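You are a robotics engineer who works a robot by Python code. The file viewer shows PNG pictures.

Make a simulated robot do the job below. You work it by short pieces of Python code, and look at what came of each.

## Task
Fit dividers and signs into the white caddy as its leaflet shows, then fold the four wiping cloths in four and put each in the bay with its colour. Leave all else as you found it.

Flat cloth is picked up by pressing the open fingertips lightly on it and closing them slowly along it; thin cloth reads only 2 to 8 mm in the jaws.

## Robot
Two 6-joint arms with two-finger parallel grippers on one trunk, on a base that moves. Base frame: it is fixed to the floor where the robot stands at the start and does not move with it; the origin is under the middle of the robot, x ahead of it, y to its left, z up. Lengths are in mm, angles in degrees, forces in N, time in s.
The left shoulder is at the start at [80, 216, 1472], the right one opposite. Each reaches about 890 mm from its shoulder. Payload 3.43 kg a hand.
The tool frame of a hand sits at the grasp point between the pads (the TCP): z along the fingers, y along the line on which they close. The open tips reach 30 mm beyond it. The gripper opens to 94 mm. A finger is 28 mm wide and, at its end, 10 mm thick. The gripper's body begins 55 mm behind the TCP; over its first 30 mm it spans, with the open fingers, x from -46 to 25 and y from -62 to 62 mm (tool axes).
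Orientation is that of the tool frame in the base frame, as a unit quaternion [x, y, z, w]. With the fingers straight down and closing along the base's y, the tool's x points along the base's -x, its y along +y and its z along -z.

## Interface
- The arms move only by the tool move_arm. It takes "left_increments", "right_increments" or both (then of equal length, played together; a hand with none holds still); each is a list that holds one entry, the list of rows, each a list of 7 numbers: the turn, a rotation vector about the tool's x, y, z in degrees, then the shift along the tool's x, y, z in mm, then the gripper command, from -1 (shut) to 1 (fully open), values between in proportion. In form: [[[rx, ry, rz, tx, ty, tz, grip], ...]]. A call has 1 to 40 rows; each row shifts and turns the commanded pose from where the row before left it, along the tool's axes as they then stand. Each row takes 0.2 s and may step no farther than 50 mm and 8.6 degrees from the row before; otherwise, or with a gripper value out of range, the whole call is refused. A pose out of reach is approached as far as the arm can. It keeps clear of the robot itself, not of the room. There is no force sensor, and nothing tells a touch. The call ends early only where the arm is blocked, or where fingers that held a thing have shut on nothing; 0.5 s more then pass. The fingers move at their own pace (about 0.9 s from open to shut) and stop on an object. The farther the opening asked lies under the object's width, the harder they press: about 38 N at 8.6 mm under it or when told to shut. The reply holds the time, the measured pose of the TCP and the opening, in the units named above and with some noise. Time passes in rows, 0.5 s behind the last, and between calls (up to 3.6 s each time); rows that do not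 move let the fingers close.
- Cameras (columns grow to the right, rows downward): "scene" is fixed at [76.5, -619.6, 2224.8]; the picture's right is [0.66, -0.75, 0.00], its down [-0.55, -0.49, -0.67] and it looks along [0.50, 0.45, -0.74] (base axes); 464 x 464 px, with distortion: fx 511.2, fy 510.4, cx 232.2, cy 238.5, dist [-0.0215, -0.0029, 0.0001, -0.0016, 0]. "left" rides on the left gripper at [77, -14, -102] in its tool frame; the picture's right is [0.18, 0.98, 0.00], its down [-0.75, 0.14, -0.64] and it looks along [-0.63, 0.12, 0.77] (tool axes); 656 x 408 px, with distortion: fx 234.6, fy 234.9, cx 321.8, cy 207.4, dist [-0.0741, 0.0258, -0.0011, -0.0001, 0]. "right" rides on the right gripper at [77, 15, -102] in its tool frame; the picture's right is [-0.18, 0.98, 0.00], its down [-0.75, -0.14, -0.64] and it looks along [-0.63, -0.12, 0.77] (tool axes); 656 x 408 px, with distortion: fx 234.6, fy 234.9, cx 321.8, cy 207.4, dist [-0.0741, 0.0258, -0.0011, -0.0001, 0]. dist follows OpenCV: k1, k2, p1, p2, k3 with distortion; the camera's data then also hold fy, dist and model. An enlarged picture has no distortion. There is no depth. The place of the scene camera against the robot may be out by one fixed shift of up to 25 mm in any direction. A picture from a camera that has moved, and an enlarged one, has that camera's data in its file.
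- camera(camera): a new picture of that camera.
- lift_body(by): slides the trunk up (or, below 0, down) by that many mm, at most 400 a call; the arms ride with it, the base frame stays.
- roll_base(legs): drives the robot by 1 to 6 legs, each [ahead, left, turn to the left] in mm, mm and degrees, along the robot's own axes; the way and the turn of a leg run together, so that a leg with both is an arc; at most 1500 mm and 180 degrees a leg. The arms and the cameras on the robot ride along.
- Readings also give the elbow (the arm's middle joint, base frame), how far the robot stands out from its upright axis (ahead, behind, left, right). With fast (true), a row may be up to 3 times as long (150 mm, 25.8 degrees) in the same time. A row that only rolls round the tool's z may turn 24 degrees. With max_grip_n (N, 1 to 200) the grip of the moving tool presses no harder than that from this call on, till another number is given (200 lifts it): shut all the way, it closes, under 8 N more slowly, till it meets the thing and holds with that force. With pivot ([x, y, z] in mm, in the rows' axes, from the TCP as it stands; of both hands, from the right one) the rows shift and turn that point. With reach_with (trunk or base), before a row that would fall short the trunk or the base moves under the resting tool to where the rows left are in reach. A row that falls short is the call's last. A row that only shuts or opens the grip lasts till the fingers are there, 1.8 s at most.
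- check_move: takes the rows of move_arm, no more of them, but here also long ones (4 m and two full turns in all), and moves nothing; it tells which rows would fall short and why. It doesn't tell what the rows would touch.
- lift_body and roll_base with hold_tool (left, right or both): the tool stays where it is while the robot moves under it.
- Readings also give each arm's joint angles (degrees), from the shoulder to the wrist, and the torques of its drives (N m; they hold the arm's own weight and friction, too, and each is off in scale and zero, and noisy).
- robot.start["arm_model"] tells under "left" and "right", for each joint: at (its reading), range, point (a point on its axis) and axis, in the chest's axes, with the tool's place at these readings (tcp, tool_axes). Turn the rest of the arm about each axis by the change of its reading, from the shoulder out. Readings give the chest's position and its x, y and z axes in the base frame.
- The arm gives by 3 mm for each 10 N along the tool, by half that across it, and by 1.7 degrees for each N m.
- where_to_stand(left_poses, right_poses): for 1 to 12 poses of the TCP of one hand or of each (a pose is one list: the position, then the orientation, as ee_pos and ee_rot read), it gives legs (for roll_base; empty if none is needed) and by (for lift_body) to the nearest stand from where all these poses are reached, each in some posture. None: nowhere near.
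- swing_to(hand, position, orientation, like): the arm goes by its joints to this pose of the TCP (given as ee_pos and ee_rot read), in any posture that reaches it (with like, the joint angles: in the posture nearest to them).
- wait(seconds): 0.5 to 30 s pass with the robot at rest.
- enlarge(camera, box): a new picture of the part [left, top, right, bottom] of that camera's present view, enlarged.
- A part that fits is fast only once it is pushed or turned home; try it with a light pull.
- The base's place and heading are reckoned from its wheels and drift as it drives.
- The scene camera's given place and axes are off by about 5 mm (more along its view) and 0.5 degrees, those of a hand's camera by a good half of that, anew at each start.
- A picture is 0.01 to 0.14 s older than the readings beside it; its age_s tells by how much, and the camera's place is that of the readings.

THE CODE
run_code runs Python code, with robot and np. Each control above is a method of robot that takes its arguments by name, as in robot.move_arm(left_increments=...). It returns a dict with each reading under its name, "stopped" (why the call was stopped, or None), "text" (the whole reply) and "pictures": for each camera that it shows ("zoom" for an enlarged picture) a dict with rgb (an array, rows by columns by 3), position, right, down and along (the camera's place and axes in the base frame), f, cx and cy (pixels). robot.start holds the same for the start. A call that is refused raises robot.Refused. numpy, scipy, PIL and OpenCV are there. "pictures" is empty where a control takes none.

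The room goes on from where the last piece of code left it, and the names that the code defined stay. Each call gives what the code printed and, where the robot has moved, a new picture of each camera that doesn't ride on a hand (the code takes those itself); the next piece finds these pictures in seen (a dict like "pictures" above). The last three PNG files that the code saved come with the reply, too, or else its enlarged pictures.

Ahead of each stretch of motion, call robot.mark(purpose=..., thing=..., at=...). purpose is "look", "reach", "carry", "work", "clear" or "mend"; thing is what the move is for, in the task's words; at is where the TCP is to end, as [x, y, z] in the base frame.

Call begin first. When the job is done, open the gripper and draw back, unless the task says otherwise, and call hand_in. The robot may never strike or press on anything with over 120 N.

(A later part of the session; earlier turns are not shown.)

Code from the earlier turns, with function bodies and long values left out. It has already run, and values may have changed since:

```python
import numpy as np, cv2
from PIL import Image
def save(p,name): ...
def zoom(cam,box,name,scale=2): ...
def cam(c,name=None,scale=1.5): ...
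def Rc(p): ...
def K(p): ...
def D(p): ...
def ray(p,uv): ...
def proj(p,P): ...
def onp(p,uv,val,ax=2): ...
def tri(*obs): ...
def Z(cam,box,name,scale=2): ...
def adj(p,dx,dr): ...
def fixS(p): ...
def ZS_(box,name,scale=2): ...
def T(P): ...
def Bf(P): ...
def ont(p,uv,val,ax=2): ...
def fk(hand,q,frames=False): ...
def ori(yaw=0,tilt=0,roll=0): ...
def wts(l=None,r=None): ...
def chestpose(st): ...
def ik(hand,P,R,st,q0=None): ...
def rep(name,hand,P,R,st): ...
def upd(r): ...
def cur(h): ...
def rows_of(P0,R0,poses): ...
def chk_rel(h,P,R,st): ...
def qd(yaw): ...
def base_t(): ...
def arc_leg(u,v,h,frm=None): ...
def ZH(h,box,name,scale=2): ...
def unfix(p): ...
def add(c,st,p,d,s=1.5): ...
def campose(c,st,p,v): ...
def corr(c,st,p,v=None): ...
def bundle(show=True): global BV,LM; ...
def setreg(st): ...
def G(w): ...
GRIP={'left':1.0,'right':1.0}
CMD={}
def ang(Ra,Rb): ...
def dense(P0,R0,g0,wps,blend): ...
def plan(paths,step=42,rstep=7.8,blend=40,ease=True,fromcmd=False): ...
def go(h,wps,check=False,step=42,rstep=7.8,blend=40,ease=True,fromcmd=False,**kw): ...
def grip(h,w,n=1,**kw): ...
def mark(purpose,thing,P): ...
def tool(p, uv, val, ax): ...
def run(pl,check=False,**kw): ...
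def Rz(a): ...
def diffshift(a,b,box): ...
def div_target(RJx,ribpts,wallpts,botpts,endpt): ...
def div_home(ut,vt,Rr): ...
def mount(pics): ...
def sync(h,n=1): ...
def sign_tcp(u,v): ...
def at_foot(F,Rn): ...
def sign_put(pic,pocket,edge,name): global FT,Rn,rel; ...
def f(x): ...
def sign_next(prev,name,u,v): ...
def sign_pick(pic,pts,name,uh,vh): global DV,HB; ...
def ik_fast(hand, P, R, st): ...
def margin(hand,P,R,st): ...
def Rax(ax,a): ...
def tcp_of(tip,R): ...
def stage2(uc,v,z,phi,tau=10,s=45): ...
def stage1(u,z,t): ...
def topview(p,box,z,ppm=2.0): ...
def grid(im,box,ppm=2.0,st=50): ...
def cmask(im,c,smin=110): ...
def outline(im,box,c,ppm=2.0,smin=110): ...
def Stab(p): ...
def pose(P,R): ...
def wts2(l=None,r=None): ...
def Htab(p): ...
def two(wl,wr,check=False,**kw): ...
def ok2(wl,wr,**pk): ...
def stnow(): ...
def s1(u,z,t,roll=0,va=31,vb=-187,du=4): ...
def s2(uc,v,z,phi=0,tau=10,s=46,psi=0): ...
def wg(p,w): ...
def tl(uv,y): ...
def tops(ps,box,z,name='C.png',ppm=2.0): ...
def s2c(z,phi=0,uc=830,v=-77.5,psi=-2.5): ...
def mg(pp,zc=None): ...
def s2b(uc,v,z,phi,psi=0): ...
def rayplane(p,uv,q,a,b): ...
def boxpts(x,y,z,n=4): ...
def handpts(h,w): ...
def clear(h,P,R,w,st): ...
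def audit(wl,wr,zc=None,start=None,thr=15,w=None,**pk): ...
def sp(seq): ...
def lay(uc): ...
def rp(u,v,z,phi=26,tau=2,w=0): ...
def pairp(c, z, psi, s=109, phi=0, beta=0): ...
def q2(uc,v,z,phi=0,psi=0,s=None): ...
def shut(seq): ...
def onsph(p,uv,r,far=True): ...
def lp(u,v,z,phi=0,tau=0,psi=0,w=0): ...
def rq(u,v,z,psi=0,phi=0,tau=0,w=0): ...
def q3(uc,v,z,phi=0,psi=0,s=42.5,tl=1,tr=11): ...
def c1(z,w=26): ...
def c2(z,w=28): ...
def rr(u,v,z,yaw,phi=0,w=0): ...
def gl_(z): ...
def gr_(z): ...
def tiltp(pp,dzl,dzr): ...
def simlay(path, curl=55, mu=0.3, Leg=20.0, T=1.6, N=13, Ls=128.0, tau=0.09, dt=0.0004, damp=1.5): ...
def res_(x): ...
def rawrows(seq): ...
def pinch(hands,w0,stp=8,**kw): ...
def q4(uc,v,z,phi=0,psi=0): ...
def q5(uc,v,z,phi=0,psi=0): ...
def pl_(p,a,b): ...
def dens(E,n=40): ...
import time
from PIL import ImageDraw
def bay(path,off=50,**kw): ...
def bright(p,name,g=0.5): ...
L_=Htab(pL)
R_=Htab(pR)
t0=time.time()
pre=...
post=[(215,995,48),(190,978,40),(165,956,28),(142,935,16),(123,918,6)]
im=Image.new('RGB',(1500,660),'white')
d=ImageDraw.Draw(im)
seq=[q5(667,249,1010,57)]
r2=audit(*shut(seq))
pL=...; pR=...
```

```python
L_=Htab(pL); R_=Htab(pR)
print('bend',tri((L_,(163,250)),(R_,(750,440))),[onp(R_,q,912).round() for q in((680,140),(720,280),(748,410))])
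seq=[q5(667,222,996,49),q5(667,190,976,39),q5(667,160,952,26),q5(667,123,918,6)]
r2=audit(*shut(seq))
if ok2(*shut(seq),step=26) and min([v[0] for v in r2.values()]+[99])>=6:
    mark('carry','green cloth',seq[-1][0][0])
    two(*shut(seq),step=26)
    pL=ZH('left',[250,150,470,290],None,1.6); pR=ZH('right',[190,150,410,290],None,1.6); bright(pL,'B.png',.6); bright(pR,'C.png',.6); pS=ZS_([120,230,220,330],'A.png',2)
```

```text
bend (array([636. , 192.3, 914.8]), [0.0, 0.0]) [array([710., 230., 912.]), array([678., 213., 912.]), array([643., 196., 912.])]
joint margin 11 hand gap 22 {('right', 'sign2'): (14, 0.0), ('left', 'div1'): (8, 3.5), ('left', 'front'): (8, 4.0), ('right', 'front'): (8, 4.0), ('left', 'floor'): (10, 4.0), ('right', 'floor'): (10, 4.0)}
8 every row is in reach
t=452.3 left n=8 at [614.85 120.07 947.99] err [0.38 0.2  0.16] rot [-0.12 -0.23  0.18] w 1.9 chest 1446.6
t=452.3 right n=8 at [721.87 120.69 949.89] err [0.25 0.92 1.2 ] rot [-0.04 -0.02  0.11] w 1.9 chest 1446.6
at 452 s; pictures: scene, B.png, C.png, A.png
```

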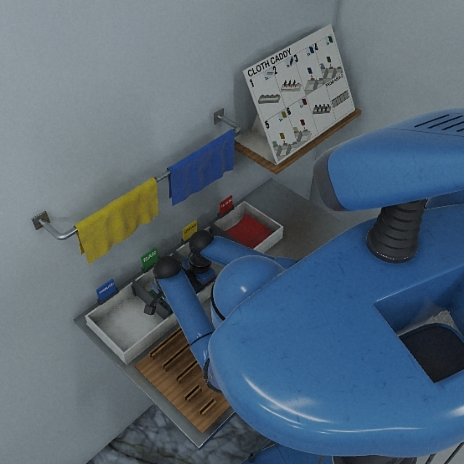

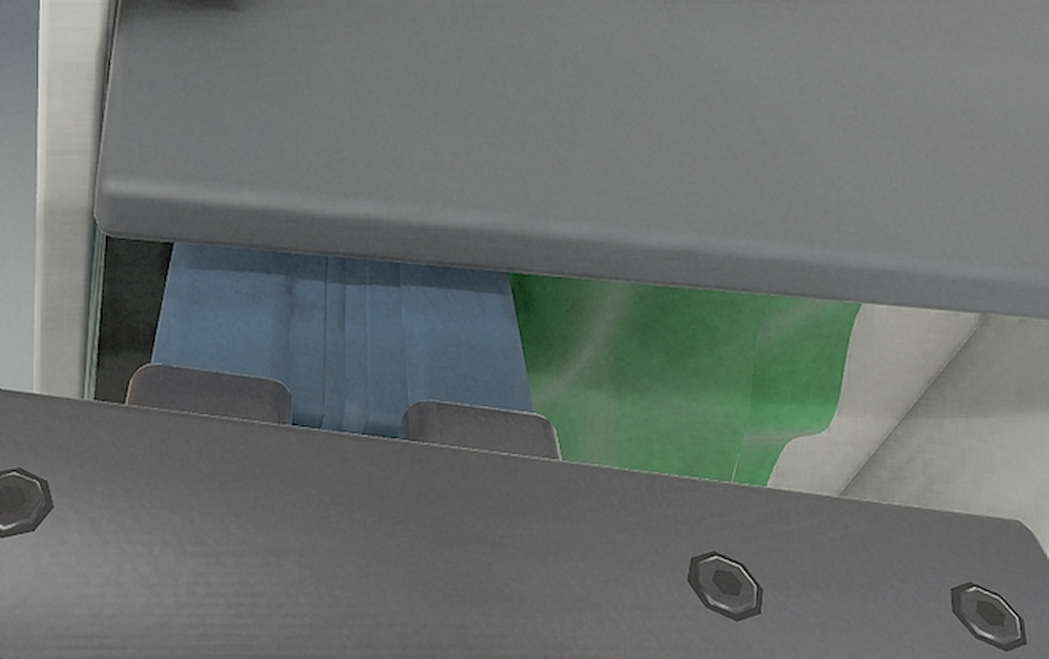

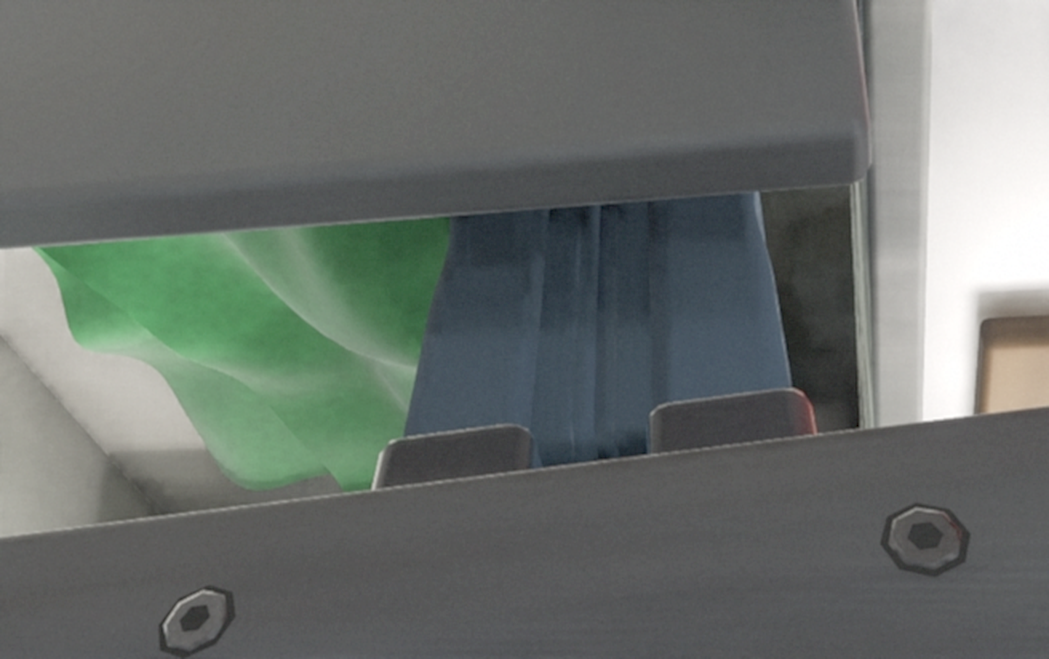

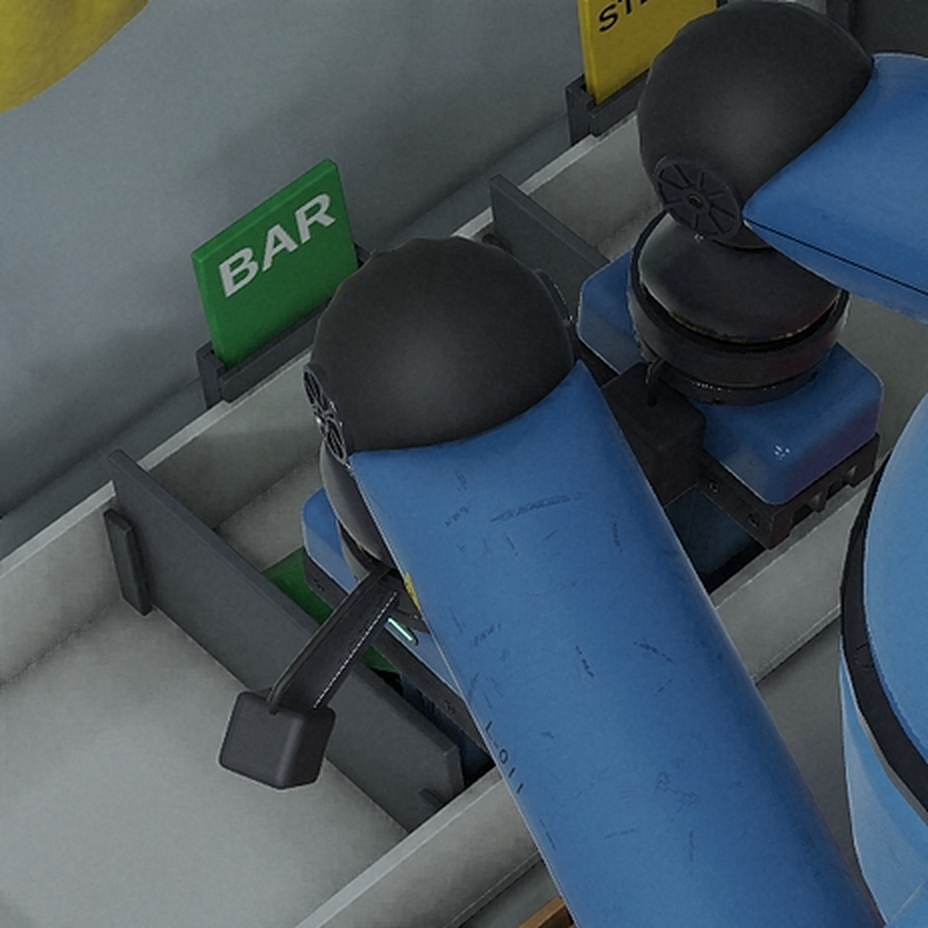

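```python
mark('clear','green cloth',q5(667,135,1040,28)[0][0])
grip(['left','right'],21)
seq=[q5(667,128,927,13),q5(667,141,976,25),q5(667,135,1045,28)]
wl,wr=sp([(wg(a,21),wg(b,21)) for a,b in seq])
r2=audit(wl,wr)
if ok2(wl,wr,step=34):
    two(wl,wr,step=34)
    pL=ZH('left',[200,100,460,262],None,1.6); pR=ZH('right',[200,100,460,262],None,1.6); bright(pL,'B.png',.7); bright(pR,'C.png',.6); pS=ZS_([120,230,220,330],'A.png',2)
```

```text
t=453.0 left w 20.7 [615.4 120.8 947.6] None
t=453.0 right w 20.7 [721.4 120.4 948.3] None
joint margin 11 hand gap 21 {('left', 'front'): (1, 0.0), ('left', 'floor'): (9, 0.0), ('left', 'div1'): (8, 0.7), ('right', 'front'): (1, 0.1), ('right', 'floor'): (9, 0.0)}
6 every row is in reach
t=454.7 left n=6 at [ 614.3   119.14 1071.99] err [-0.18 -1.78  0.51] rot [0.04 0.08 0.09] w 21.1 chest 1446.6
t=454.7 right n=6 at [ 722.1   120.   1072.69] err [ 0.49 -0.51  0.44] rot [0.03 0.12 0.02] w 21.1 chest 1446.6
at 455 s; pictures: scene, B.png, C.png, A.png
```

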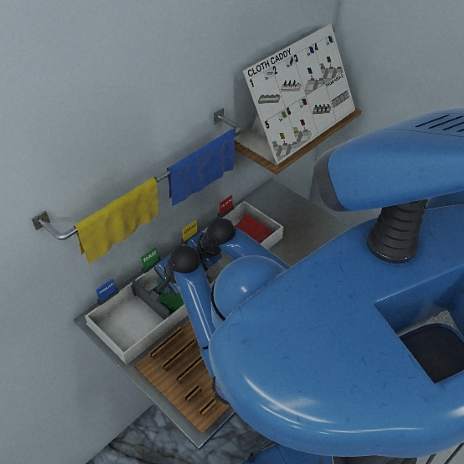

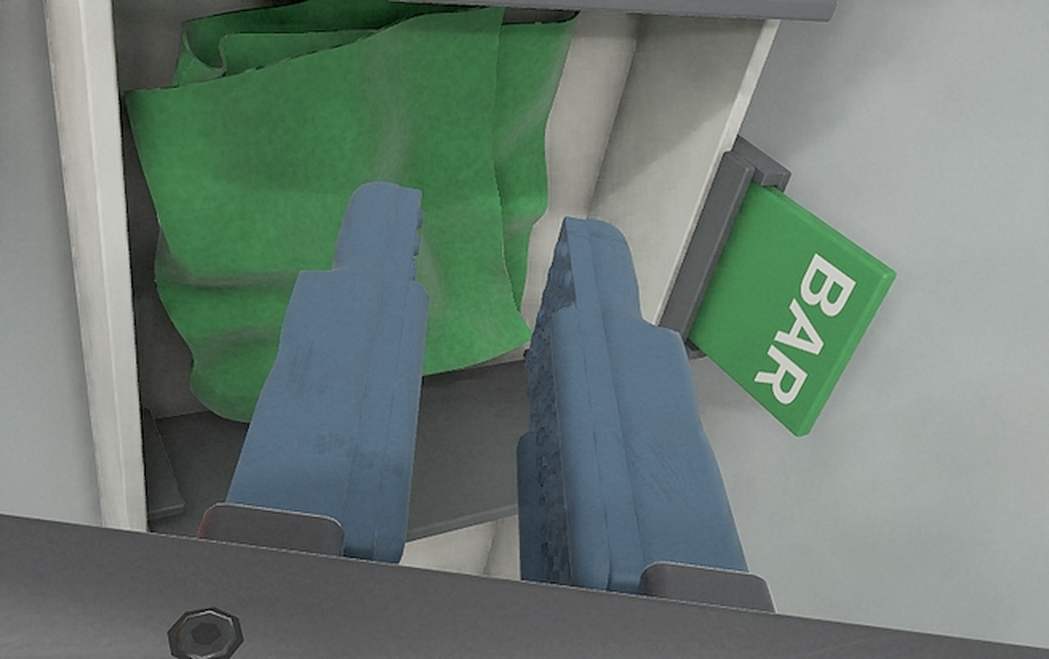

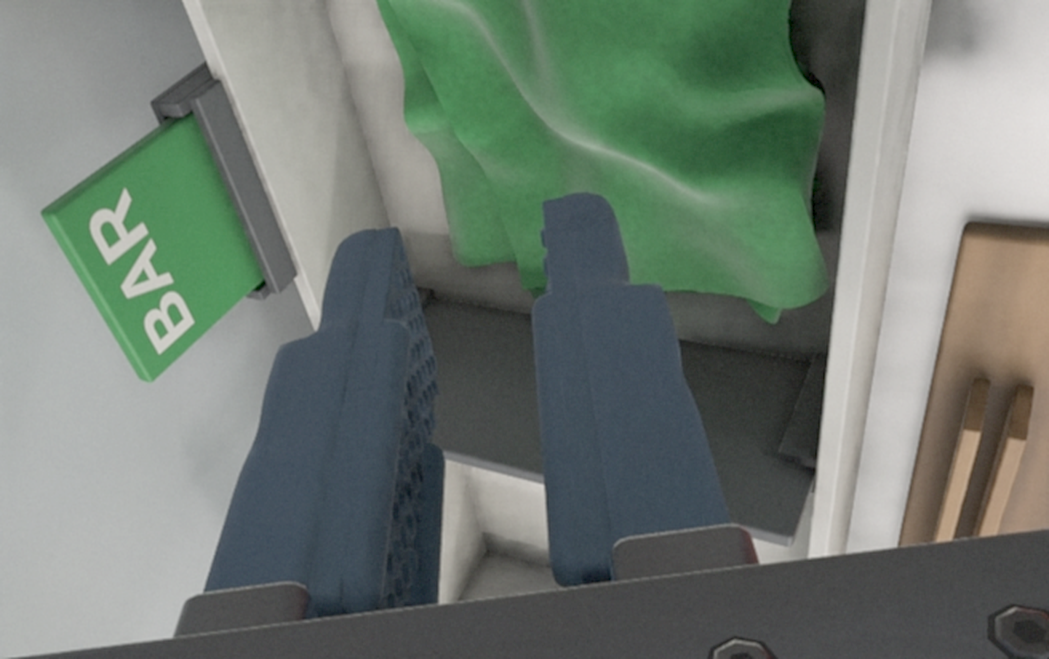

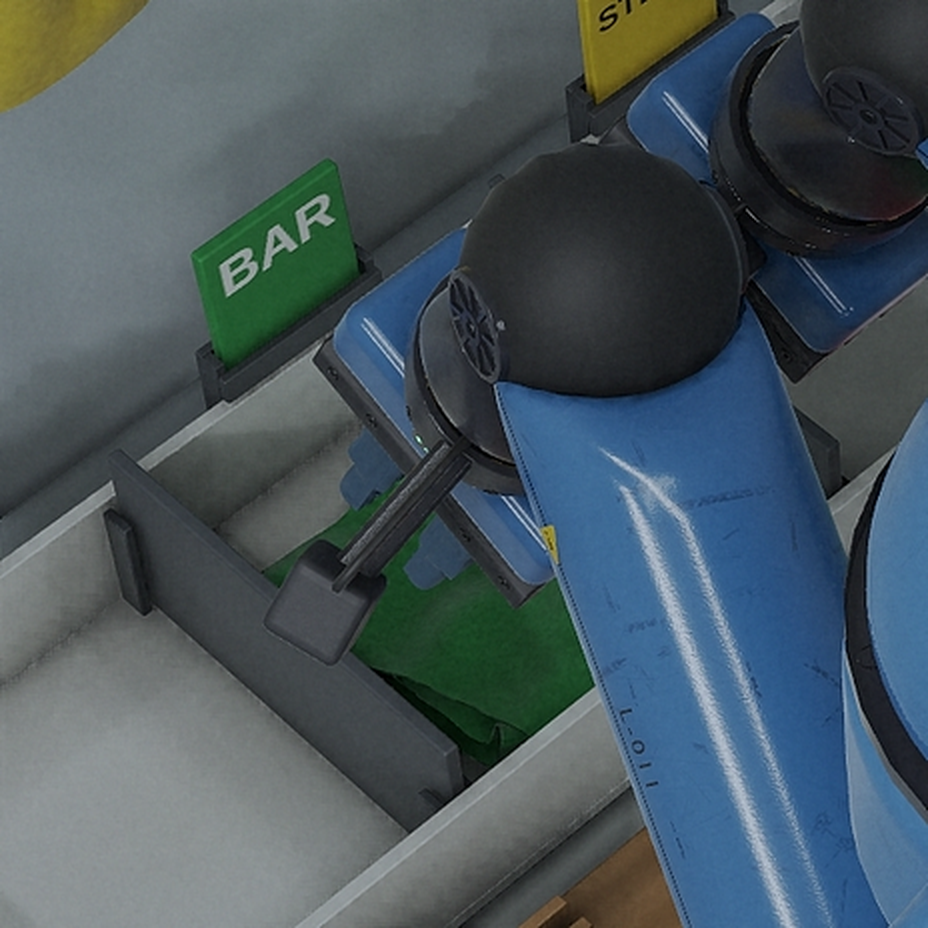

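```python
pL=ZH('left',[170,60,450,262],None,1.6); pR=ZH('right',[200,40,500,240],None,1.6)
tops([pL,pR],(580,770,80,275),912,'A.png',3.5)
bright(pL,'B.png',.7); bright(pR,'C.png',.6)
```

```text
Traceback (most recent call last):
  File "code207", line 3, in <module>
    tops([pL,pR],(580,770,80,275),912,'A.png',3.5)
    ~~~~^^^^^^^^^^^^^^^^^^^^^^^^^^^^^^^^^^^^^^^^^^
  File "code78", line 9, in tops
    ims=[topview(Htab(p),box,z,ppm) for p in ps]; Image.fromarray(np.hstack([grid(i,box,ppm) for i in ims])).save(name); return ims
         ~~~~~~~^^^^^^^^^^^^^^^^^^^
  File "code66", line 9, in topview
    return cv2.remap(p['rgb'],mx.reshape(H,W).astype(np.float32),my.reshape(H,W).astype(np.float32),cv2.INTER_CUBIC)
                              ~~~~~~~~~~^^^^^
ValueError: can only specify one unknown dimension
at 455 s; pictures: 904_zoom.png, 905_zoom.png
```

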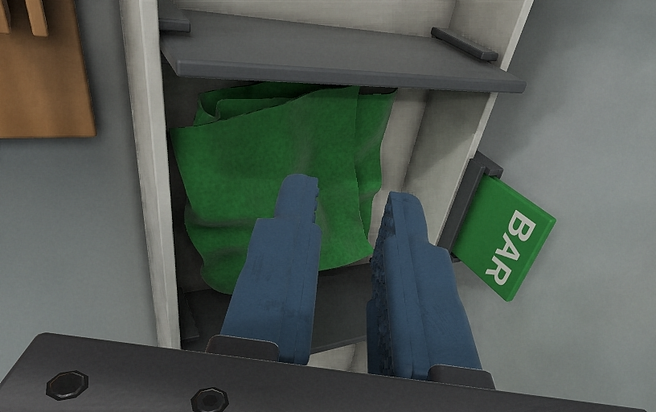

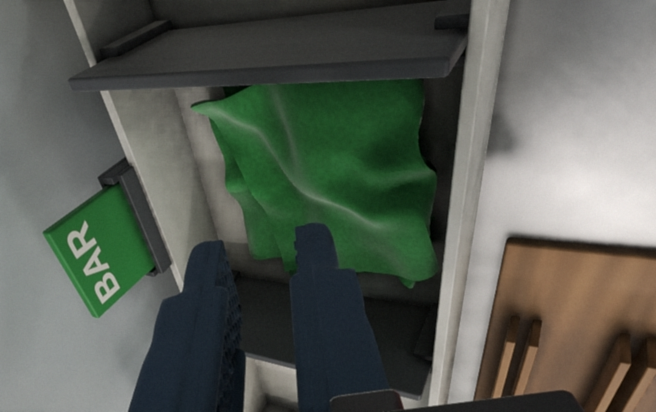

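```python
tops([pL,pR],(580,80,770,275),914,'A.png',3.5)
L_=Htab(pL); R_=Htab(pR); k=1.6
for n,a,b in (('rear right',(372,250),(191,105)),('front left top',(170,130),(436,277)),('inner fold',(200,96),(411,288)),('rear left 2',(397,89),(254,261)),('rear left top',(359,87),(287,270)),('front right',(213,292),(423,82)),('wave',(380,190),(228,190))):
    print(n,tri((L_,np.array(a)*k),(R_,np.array(b)*k)))
```

```text
rear right (array([727.9, 240.6, 924.9]), [1.6, 1.6])
front left top (array([632.7, 100.8, 927.9]), [1.1, 1.1])
inner fold (array([618.2, 116. , 923.4]), [0.8, 0.8])
rear left 2 (array([614.3, 233.9, 914.6]), [0.1, 0.1])
rear left top (array([613. , 205.3, 917.7]), [0.1, 0.1])
front right (array([736. , 115.8, 931.1]), [2.4, 2.4])
wave (array([676.5, 232.5, 924.8]), [0.2, 0.2])
at 455 s; pictures: A.png
```

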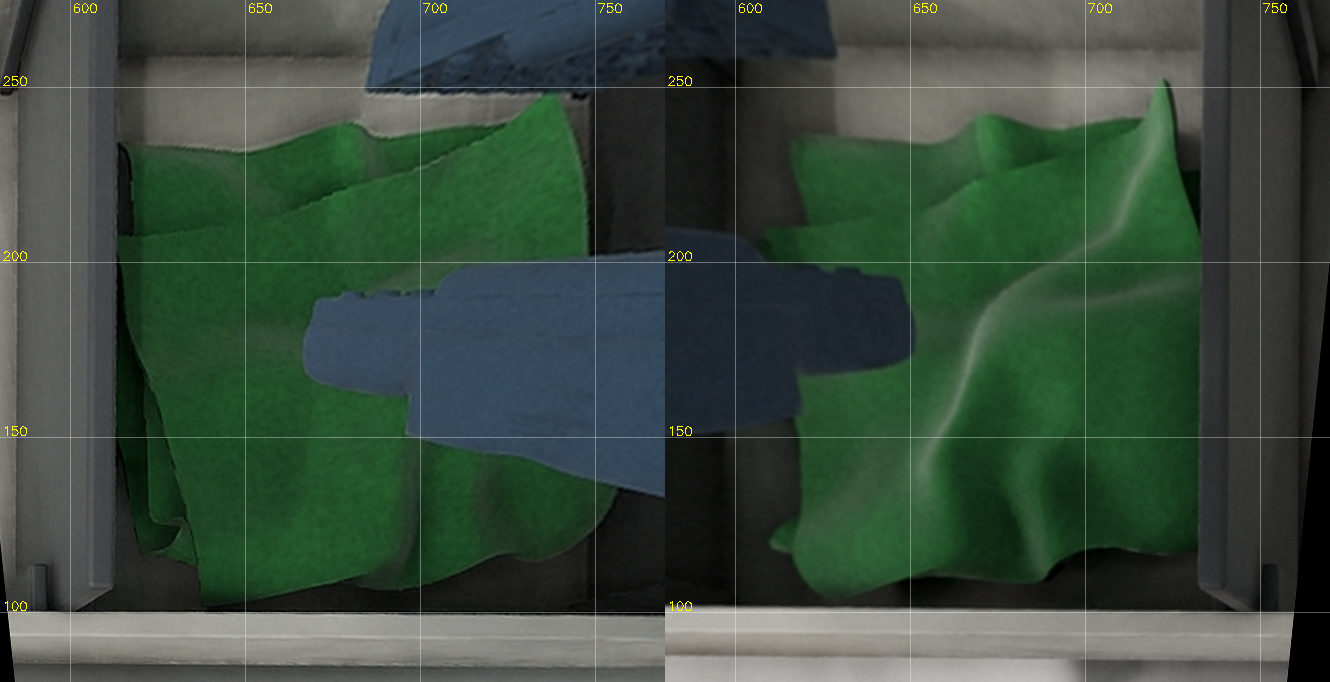

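```python
for zc in (1446.6,1490,1508):
    st=(*base_t(),zc); print(zc,end=': ')
    for ph in (60,70,80,90):
        for v in (170,248):
            a,b=pairp((581,v),1314,0,103,ph); print((ph,v,round(margin('left',*a,st)),round(margin('right',*b,st))),end=' ')
    print()
st=(*base_t(),1446.6)
for yaw in (-60,-45,-33):
    for tilt in (0,8,15):
        R=ori(yaw,tilt); P=tcp_of([676,184,913],R); c,_,_=clear('left',P,R,60,st); print(yaw,tilt,round(margin('left',P,R,st)),{k:round(v) for k,v in c.items() if v<20})
```

```text
1446.6: (60, 170, 1, 28) (60, 248, 15, 38) (70, 170, -1, 40) (70, 248, 13, 49) (80, 170, -1, 39) (80, 248, 13, 56) (90, 170, 2, 40) (90, 248, 15, 57) 
1490: (60, 170, 2, 33) (60, 248, 17, 43) (70, 170, 1, 41) (70, 248, 15, 54) (80, 170, 2, 41) (80, 248, 16, 58) (90, 170, 6, 44) (90, 248, 19, 61) 
1508: (60, 170, 3, 35) (60, 248, 18, 45) (70, 170, 2, 42) (70, 248, 16, 56) (80, 170, 4, 43) (80, 248, 17, 60) (90, 170, 8, 45) (90, 248, 20, 60) 
-60 0 18 {'table': 13, 'floor': 7, 'ycloth': 8}
-60 8 22 {'table': 11, 'floor': 5}
-60 15 26 {'table': 9, 'floor': 3, 'div1': 19}
-45 0 18 {'table': 13, 'floor': 7, 'ycloth': 8}
-45 8 23 {'table': 11, 'floor': 5}
-45 15 28 {'table': 9, 'floor': 3, 'div1': 16}
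-33 0 18 {'table': 13, 'floor': 7, 'ycloth': 8}
-33 8 23 {'table': 11, 'floor': 5}
-33 15 28 {'table': 9, 'floor': 3, 'div1': 17}
at 455 s; pictures: none, as the robot has not moved
```

```python
Rp=ori(-40,7)
def tp(u,v,z,R,w): return (tcp_of([u,v,z],R),R,G(w))
wl=[lp(622,150,1030,18,1,15,16),tp(672,180,970,Rp,14),tp(676,184,914.5,Rp,14)]
wr=[rq(745,130,1140,0,45,3,30),rq(700,140,1250,0,68,0,44),rq(684,165,1322,0,80,0,44)]
r2=audit(wl,wr)
if ok2(wl,wr):
    mark('work','green cloth',wl[-1][0])
    two(wl,wr)
    grip('left',56)
    pR=ZH('right',[0,0,656,408],'C.png',1.6); pL=ZH('left',[170,60,480,262],None,1.6); bright(pL,'B.png',.7); pS=ZS_([120,230,220,330],'A.png',2)
```

```text
joint margin 7 hand gap 0 {('left', 'ycloth'): (15, 2.4), ('left', 'floor'): (7, 3.0), ('left', 'table'): (13, 3.0)}
10 every row is in reach
t=457.5 left n=10 at [673.83 182.95 943.59] err [ 0.18  1.75 -0.68] rot [ 0.16 -0.18  0.24] w 14.1 chest 1446.6
t=457.5 right n=10 at [ 684.1   136.23 1326.99] err [ 0.1   0.77 -0.22] rot [-0.07  0.05 -0.08] w 45.1 chest 1446.6
t=458.3 left w 55.9 [673.6 182.2 944.5] None
at 458 s; pictures: scene, C.png, B.png, A.png
```

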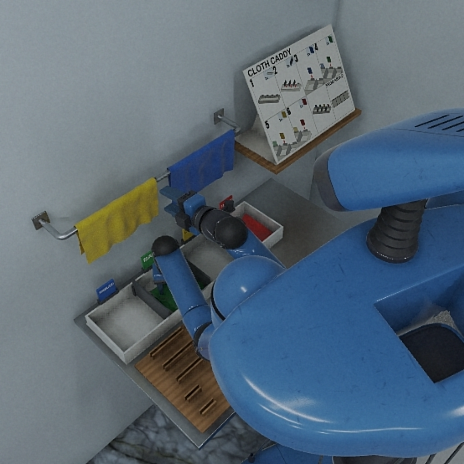

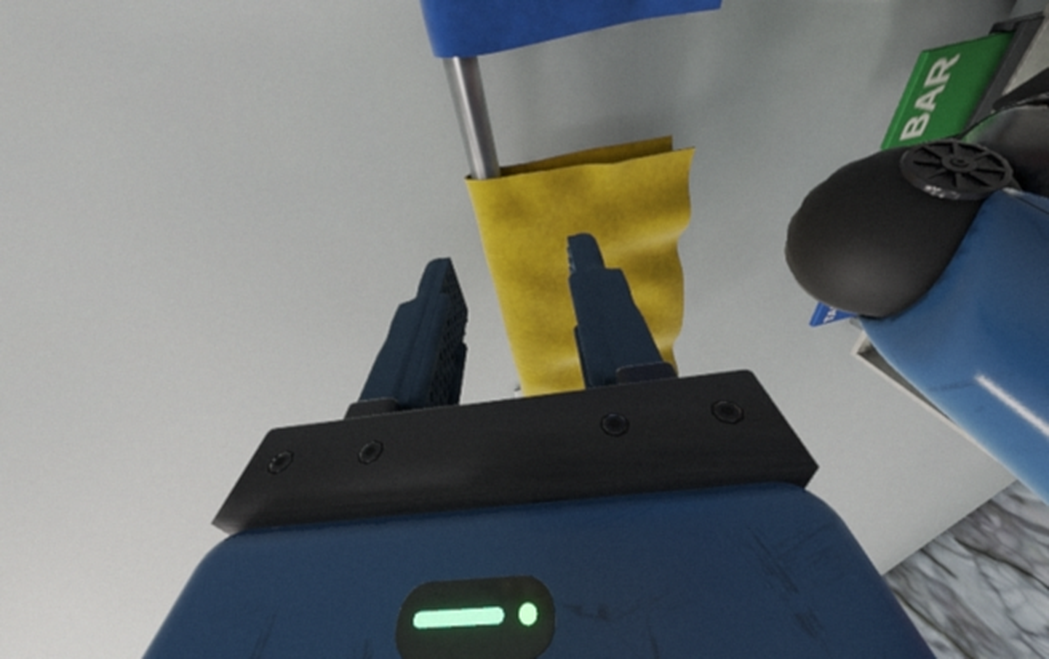

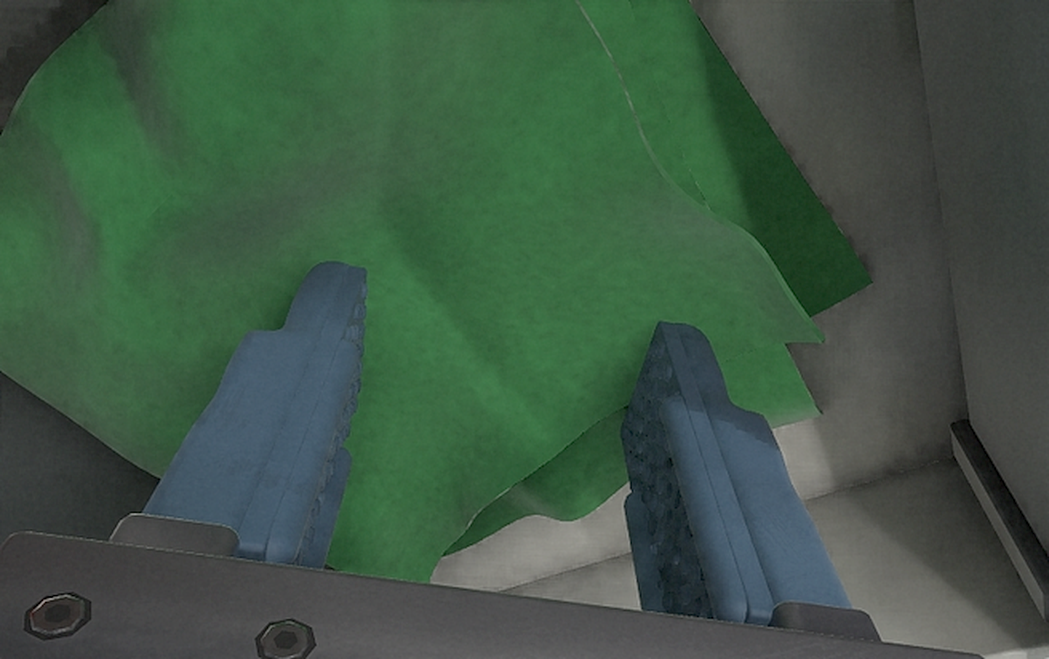

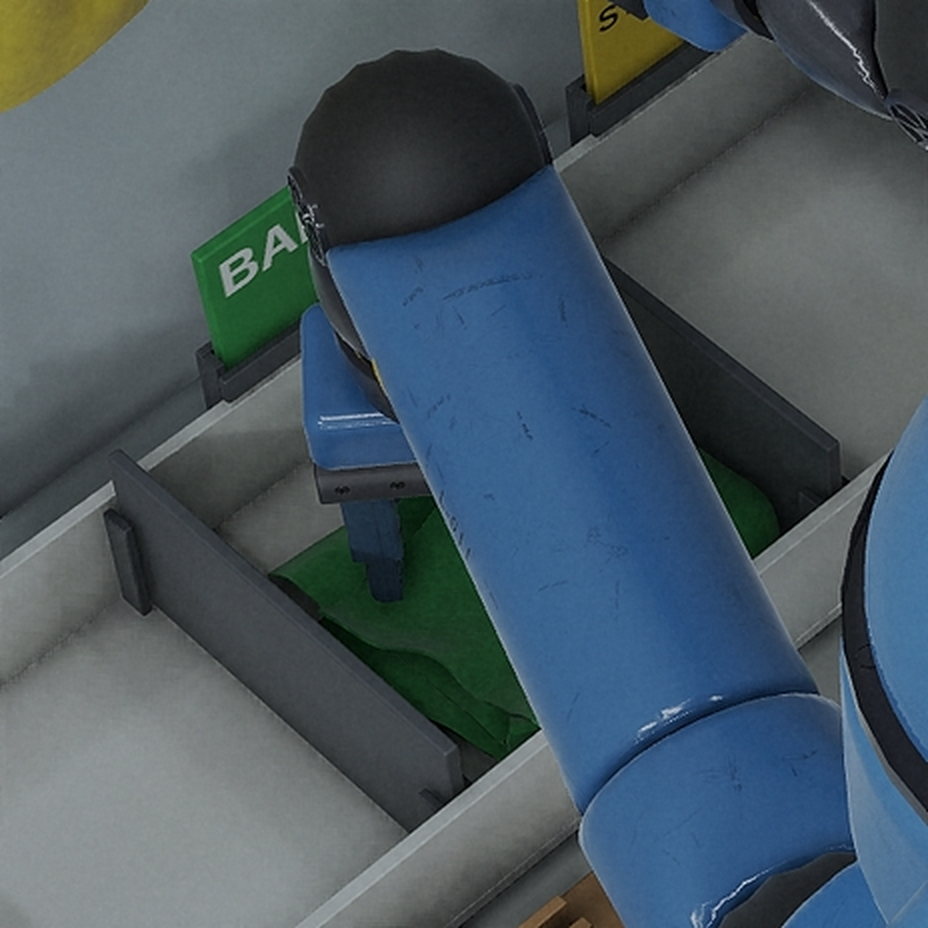

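```python
def safe(wl,wr,mc=6,gap=8,**pk):
    import io,contextlib
    b=io.StringIO()
    with contextlib.redirect_stdout(b): res=audit(wl,wr,**{k:v for k,v in pk.items() if k=='blend'})
    s=b.getvalue(); print(s,end=''); g=int(s.split('hand gap')[1].split()[0])
    skip=globals().get('SKIP',())
    good=ok2(wl,wr,**pk) and g>=gap and min([v[0] for k,v in res.items() if k[1] not in skip]+[99])>=mc
    if not good: print('NOT SAFE')
    return good
def hold(h,n): P,R=CMD[h]; return [(P,R,GRIP[h])]*n
SKIP=('floor','table')
wl=[tp(674,178,975,ori(-42,10),56),lp(625,140,1050,26,6,25,50)]
if safe(wl,hold('right',2)):
    mark('clear','green cloth',wl[-1][0])
    go('left',wl)
    pL=ZH('left',[150,40,480,262],None,1.6); bright(pL,'B.png',.7); pS=ZS_([120,230,220,330],'A.png',2)
```

```text
joint margin 10 hand gap -11 {('left', 'table'): (13, 0.0), ('left', 'floor'): (7, 0.0)}
7 left hand would fall short: row 6, 7 (row 6: the arm would meet the other arm; short by 16.0 mm and 6.0 degrees; the last pose is in reach with the trunk moved by 50.0 mm; with reach_with the robot looks for a place from which the rows are in reach)
NOT SAFE
at 458 s; pictures: scene
```

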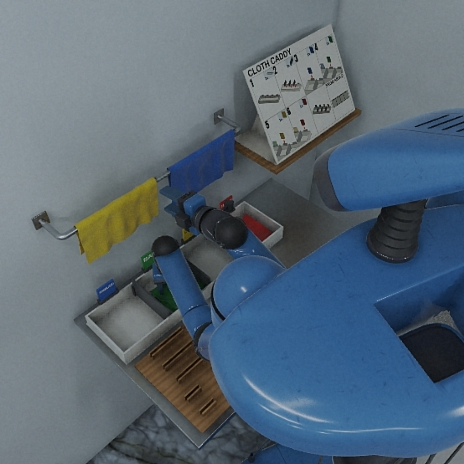

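```python
wl=[tp(672,178,965,ori(-45,14),56),lp(640,150,1020,22,14,25,50),lp(610,135,1065,34,16,15,48)]
if safe(wl,hold('right',3)):
    mark('clear','green cloth',wl[-1][0])
    go('left',wl)
    pL=ZH('left',[150,40,480,262],None,1.6); bright(pL,'B.png',.7); pS=ZS_([120,230,220,330],'A.png',2)
```

```text
joint margin 17 hand gap 23 {('left', 'table'): (13, 0.0), ('left', 'floor'): (7, 0.0)}
9 every row is in reach
t=460.6 left n=9 at [ 606.59  117.33 1088.49] err [ 0.4   0.04 -0.41] rot [ 0.03  0.21 -0.22] w 50.0 chest 1446.6
at 461 s; pictures: scene, B.png, A.png
```

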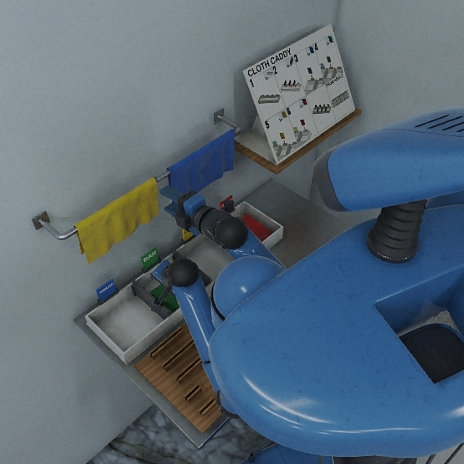

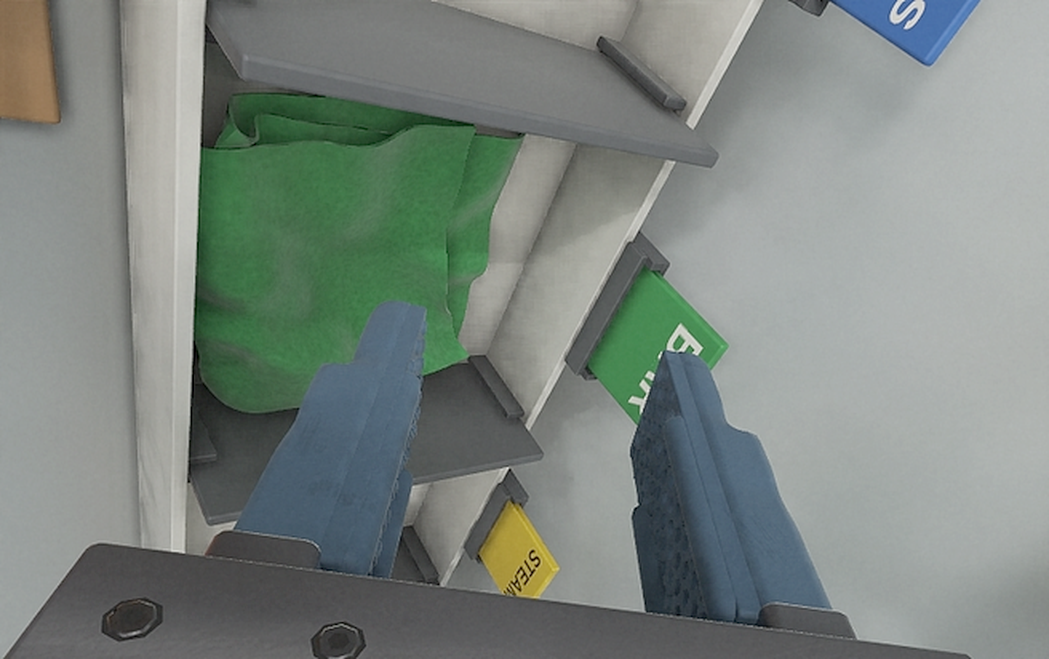

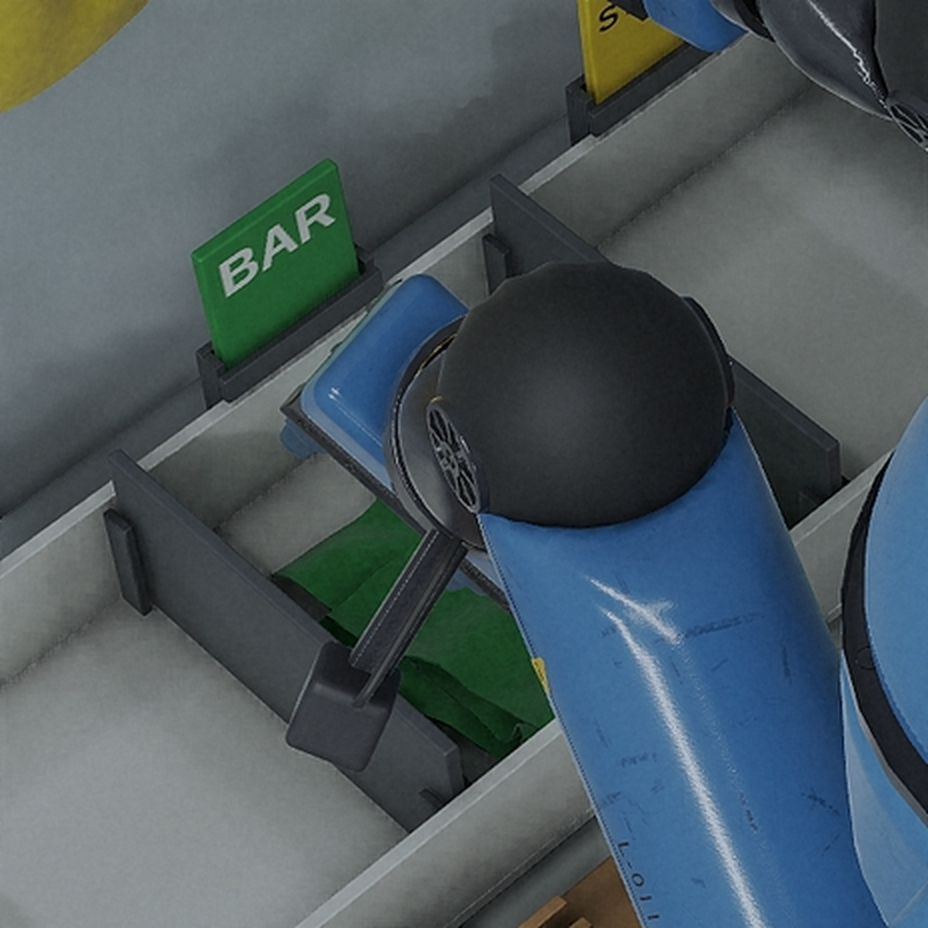

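```python
SKIP=()
wl=[lp(545,160,1180,55,8,5,46),lp(495,180,1285,74,2,0,44),lp(480,190,1322,80,0,0,44)]
if safe(wl,hold('right',3)):
    mark('reach','yellow cloth',wl[-1][0])
    go('left',wl)
    pL=ZH('left',[130,20,430,260],'B.png',1.8); pR=ZH('right',[240,20,500,240],'C.png',1.8); pS=ZS_([25,150,185,290],'A.png',2)
```

```text
joint margin 2 hand gap 49 {}
8 every row is in reach
t=462.6 left n=8 at [ 479.69  161.52 1326.99] err [-0.31  1.06 -0.22] rot [ 0.1  -0.09  0.09] w 44.0 chest 1446.6
at 463 s; pictures: scene, B.png, C.png, A.png
```

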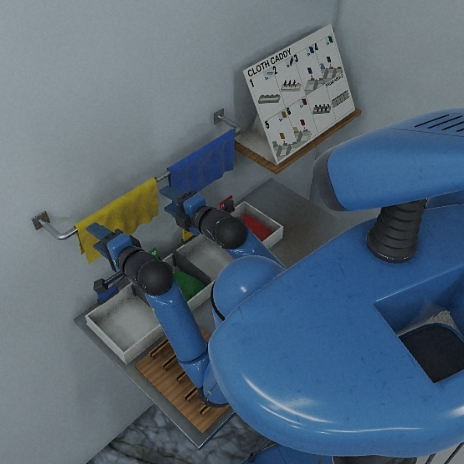

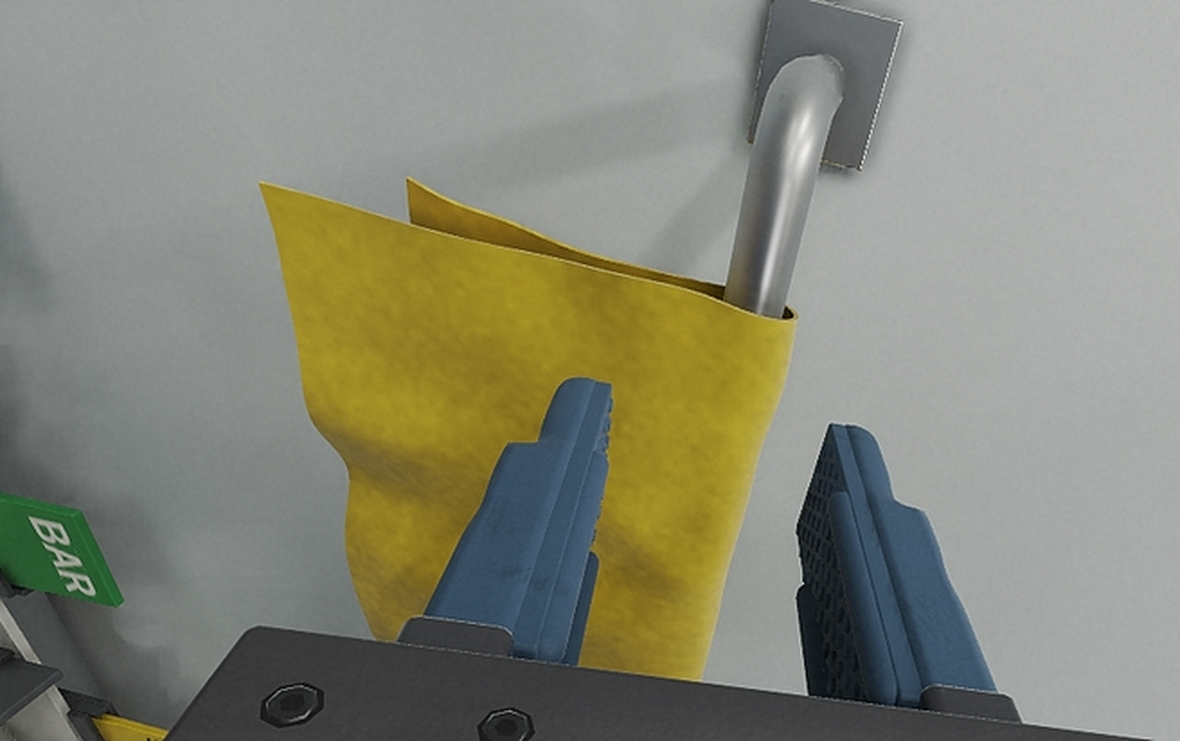

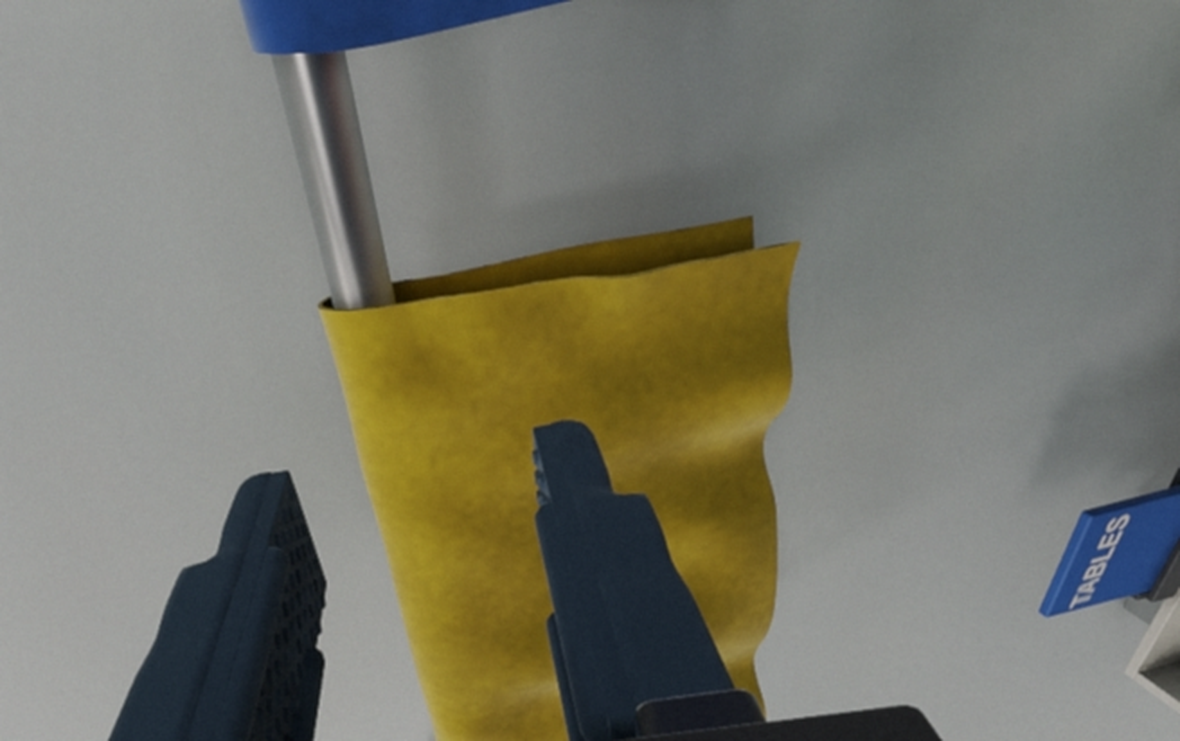

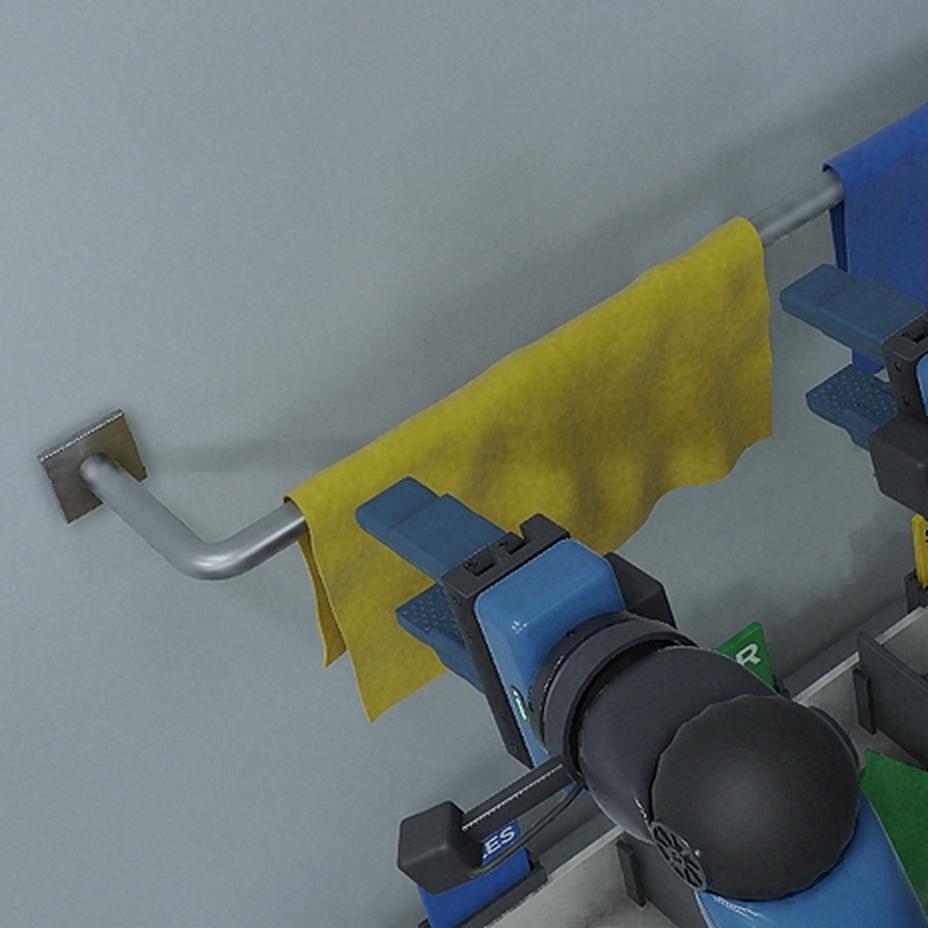

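```python
S_=corr('S',0,pS); L_=Htab(pL); R_=Htab(pR)
print('FL',tri((L_,(260,182)),(S_,(371,722))),'BL',tri((L_,(407,177)),(S_,(326,667))))
print('FR',tri((R_,(800,241)),(S_,(773,436))),'top L',tri((L_,(797,315)),(S_,(286,497))),'top R',tri((R_,(320,305)),(S_,(742,217))))
print('BR',[onp(R_,(752,216),v,1).round(1) for v in (240,246,252)])
from scipy.optimize import least_squares
def edge(p,y,x0,w=12,horiz=True):
    g=p['rgb'].astype(float).mean(2); g=cv2.GaussianBlur(g,(0,0),1.2)
    pr=g[y-3:y+4,x0-w:x0+w+1].mean(0) if horiz else g[x0-w:x0+w+1,y-3:y+4].mean(1)
    d=np.abs(np.gradient(pr)); i=int(np.argmax(d[1:-1]))+1; o=0.5*(d[i-1]-d[i+1])/(d[i-1]-2*d[i]+d[i+1]); return (x0-w+i+o,y) if horiz else (y,x0-w+i+o)
obs=[(L_,edge(pL,y,x,7)) for y,x in((280,728),(230,737),(295,789),(240,802))]+[(R_,edge(pR,y,x,7)) for y,x in((80,277),(180,301),(280,326),(80,351),(180,372),(270,389))]+[(S_,edge(pS,x,y,7,False)) for x,y in((265,518),(265,558),(790,196),(800,224))]
print([np.round(o[1],1).tolist() for o in obs])
def res(x):
    c=np.array([580,x[0],x[1]]); a=np.array([1,x[3],x[4]]); out=[]
    for p,uv in obs:
        o,d=ray(p,uv); n=np.cross(d,a); n/=np.linalg.norm(n); out.append(abs(n@(o-c))-x[2])
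    return np.r_[out,x[3]*50,x[4]*100]
s=least_squares(res,[238,1314,8,0,0]); print(s.x,s.fun.round(1))
```

```text
FL (array([ 457.7,  226.3, 1197.6]), [0.7, 0.7]) BL (array([ 452.9,  243.3, 1225.8]), [0.7, 0.7])
FR (array([ 696.2,  227.5, 1206.9]), [1.1, 1.1]) top L (array([ 460.5,  241.5, 1330.8]), [0.2, 0.2]) top R (array([ 706.7,  240.4, 1330.7]), [0.1, 0.1])
BR [array([ 702.1,  240. , 1214.7]), array([ 700.4,  246. , 1211.3]), array([ 698.8,  252. , 1208. ])]
[[726.3, 280.0], [735.9, 230.0], [786.7, 295.0], [800.2, 240.0], [276.5, 80.0], [302.1, 180.0], [327.1, 280.0], [350.3, 80.0], [370.4, 180.0], [388.5, 270.0], [265.0, 515.1], [265.0, 559.5], [790.0, 201.6], [800.0, 219.0]]
[ 238.2 1319.4    7.3   -0.     0. ] [ 0.6  0.5  0.4  0.5  0.4  0.4  0.5  0.5  0.4  0.3  0.6  0.3 -2.7 -2.7 -0.4  0.1]
at 463 s; pictures: none, as the robot has not moved
```

```python
pS1=ZS_([55,222,85,252],'A.png',1); pS2=ZS_([148,168,178,198],'B.png',1)
S1=corr('S',0,pS1); S2=corr('S',0,pS2)
for S,p,n,us in((S1,pS1,'A.png',(435,445,452)),(S2,pS2,'B.png',(715,725,738))):
    im=Image.fromarray(p['rgb']).resize((928,928),Image.LANCZOS); d=ImageDraw.Draw(im)
    for u in us:
        c=np.array([u,238.2,1319.4]); n_=np.cross(c-S['position'],[1,0,0]); n_/=np.linalg.norm(n_)
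        for sg in(-1,0,1):
            q=np.array(proj(S,c+sg*7.8*n_)).ravel()*2+.5; d.ellipse([q[0]-2,q[1]-2,q[0]+2,q[1]+2],fill='red')
    im.save(n)
obs=obs[:10]
for r0 in (7.5,8.0):
    s=least_squares(lambda x:res([x[0],x[1],r0,0,0]),[238,1319]); print(r0,s.x.round(1),s.fun.round(1))
```

```text
7.5 [ 231.2 1319.9] [ 0.   0.  -0.1 -0.1  0.  -0.   0.1  0.  -0.  -0.1  0.   0. ]
8.0 [ 242.8 1319.2] [ 0.2  0.1 -0.3 -0.2  0.1  0.   0.1 -0.1 -0.2 -0.3  0.   0. ]
at 463 s; pictures: A.png, B.png
```

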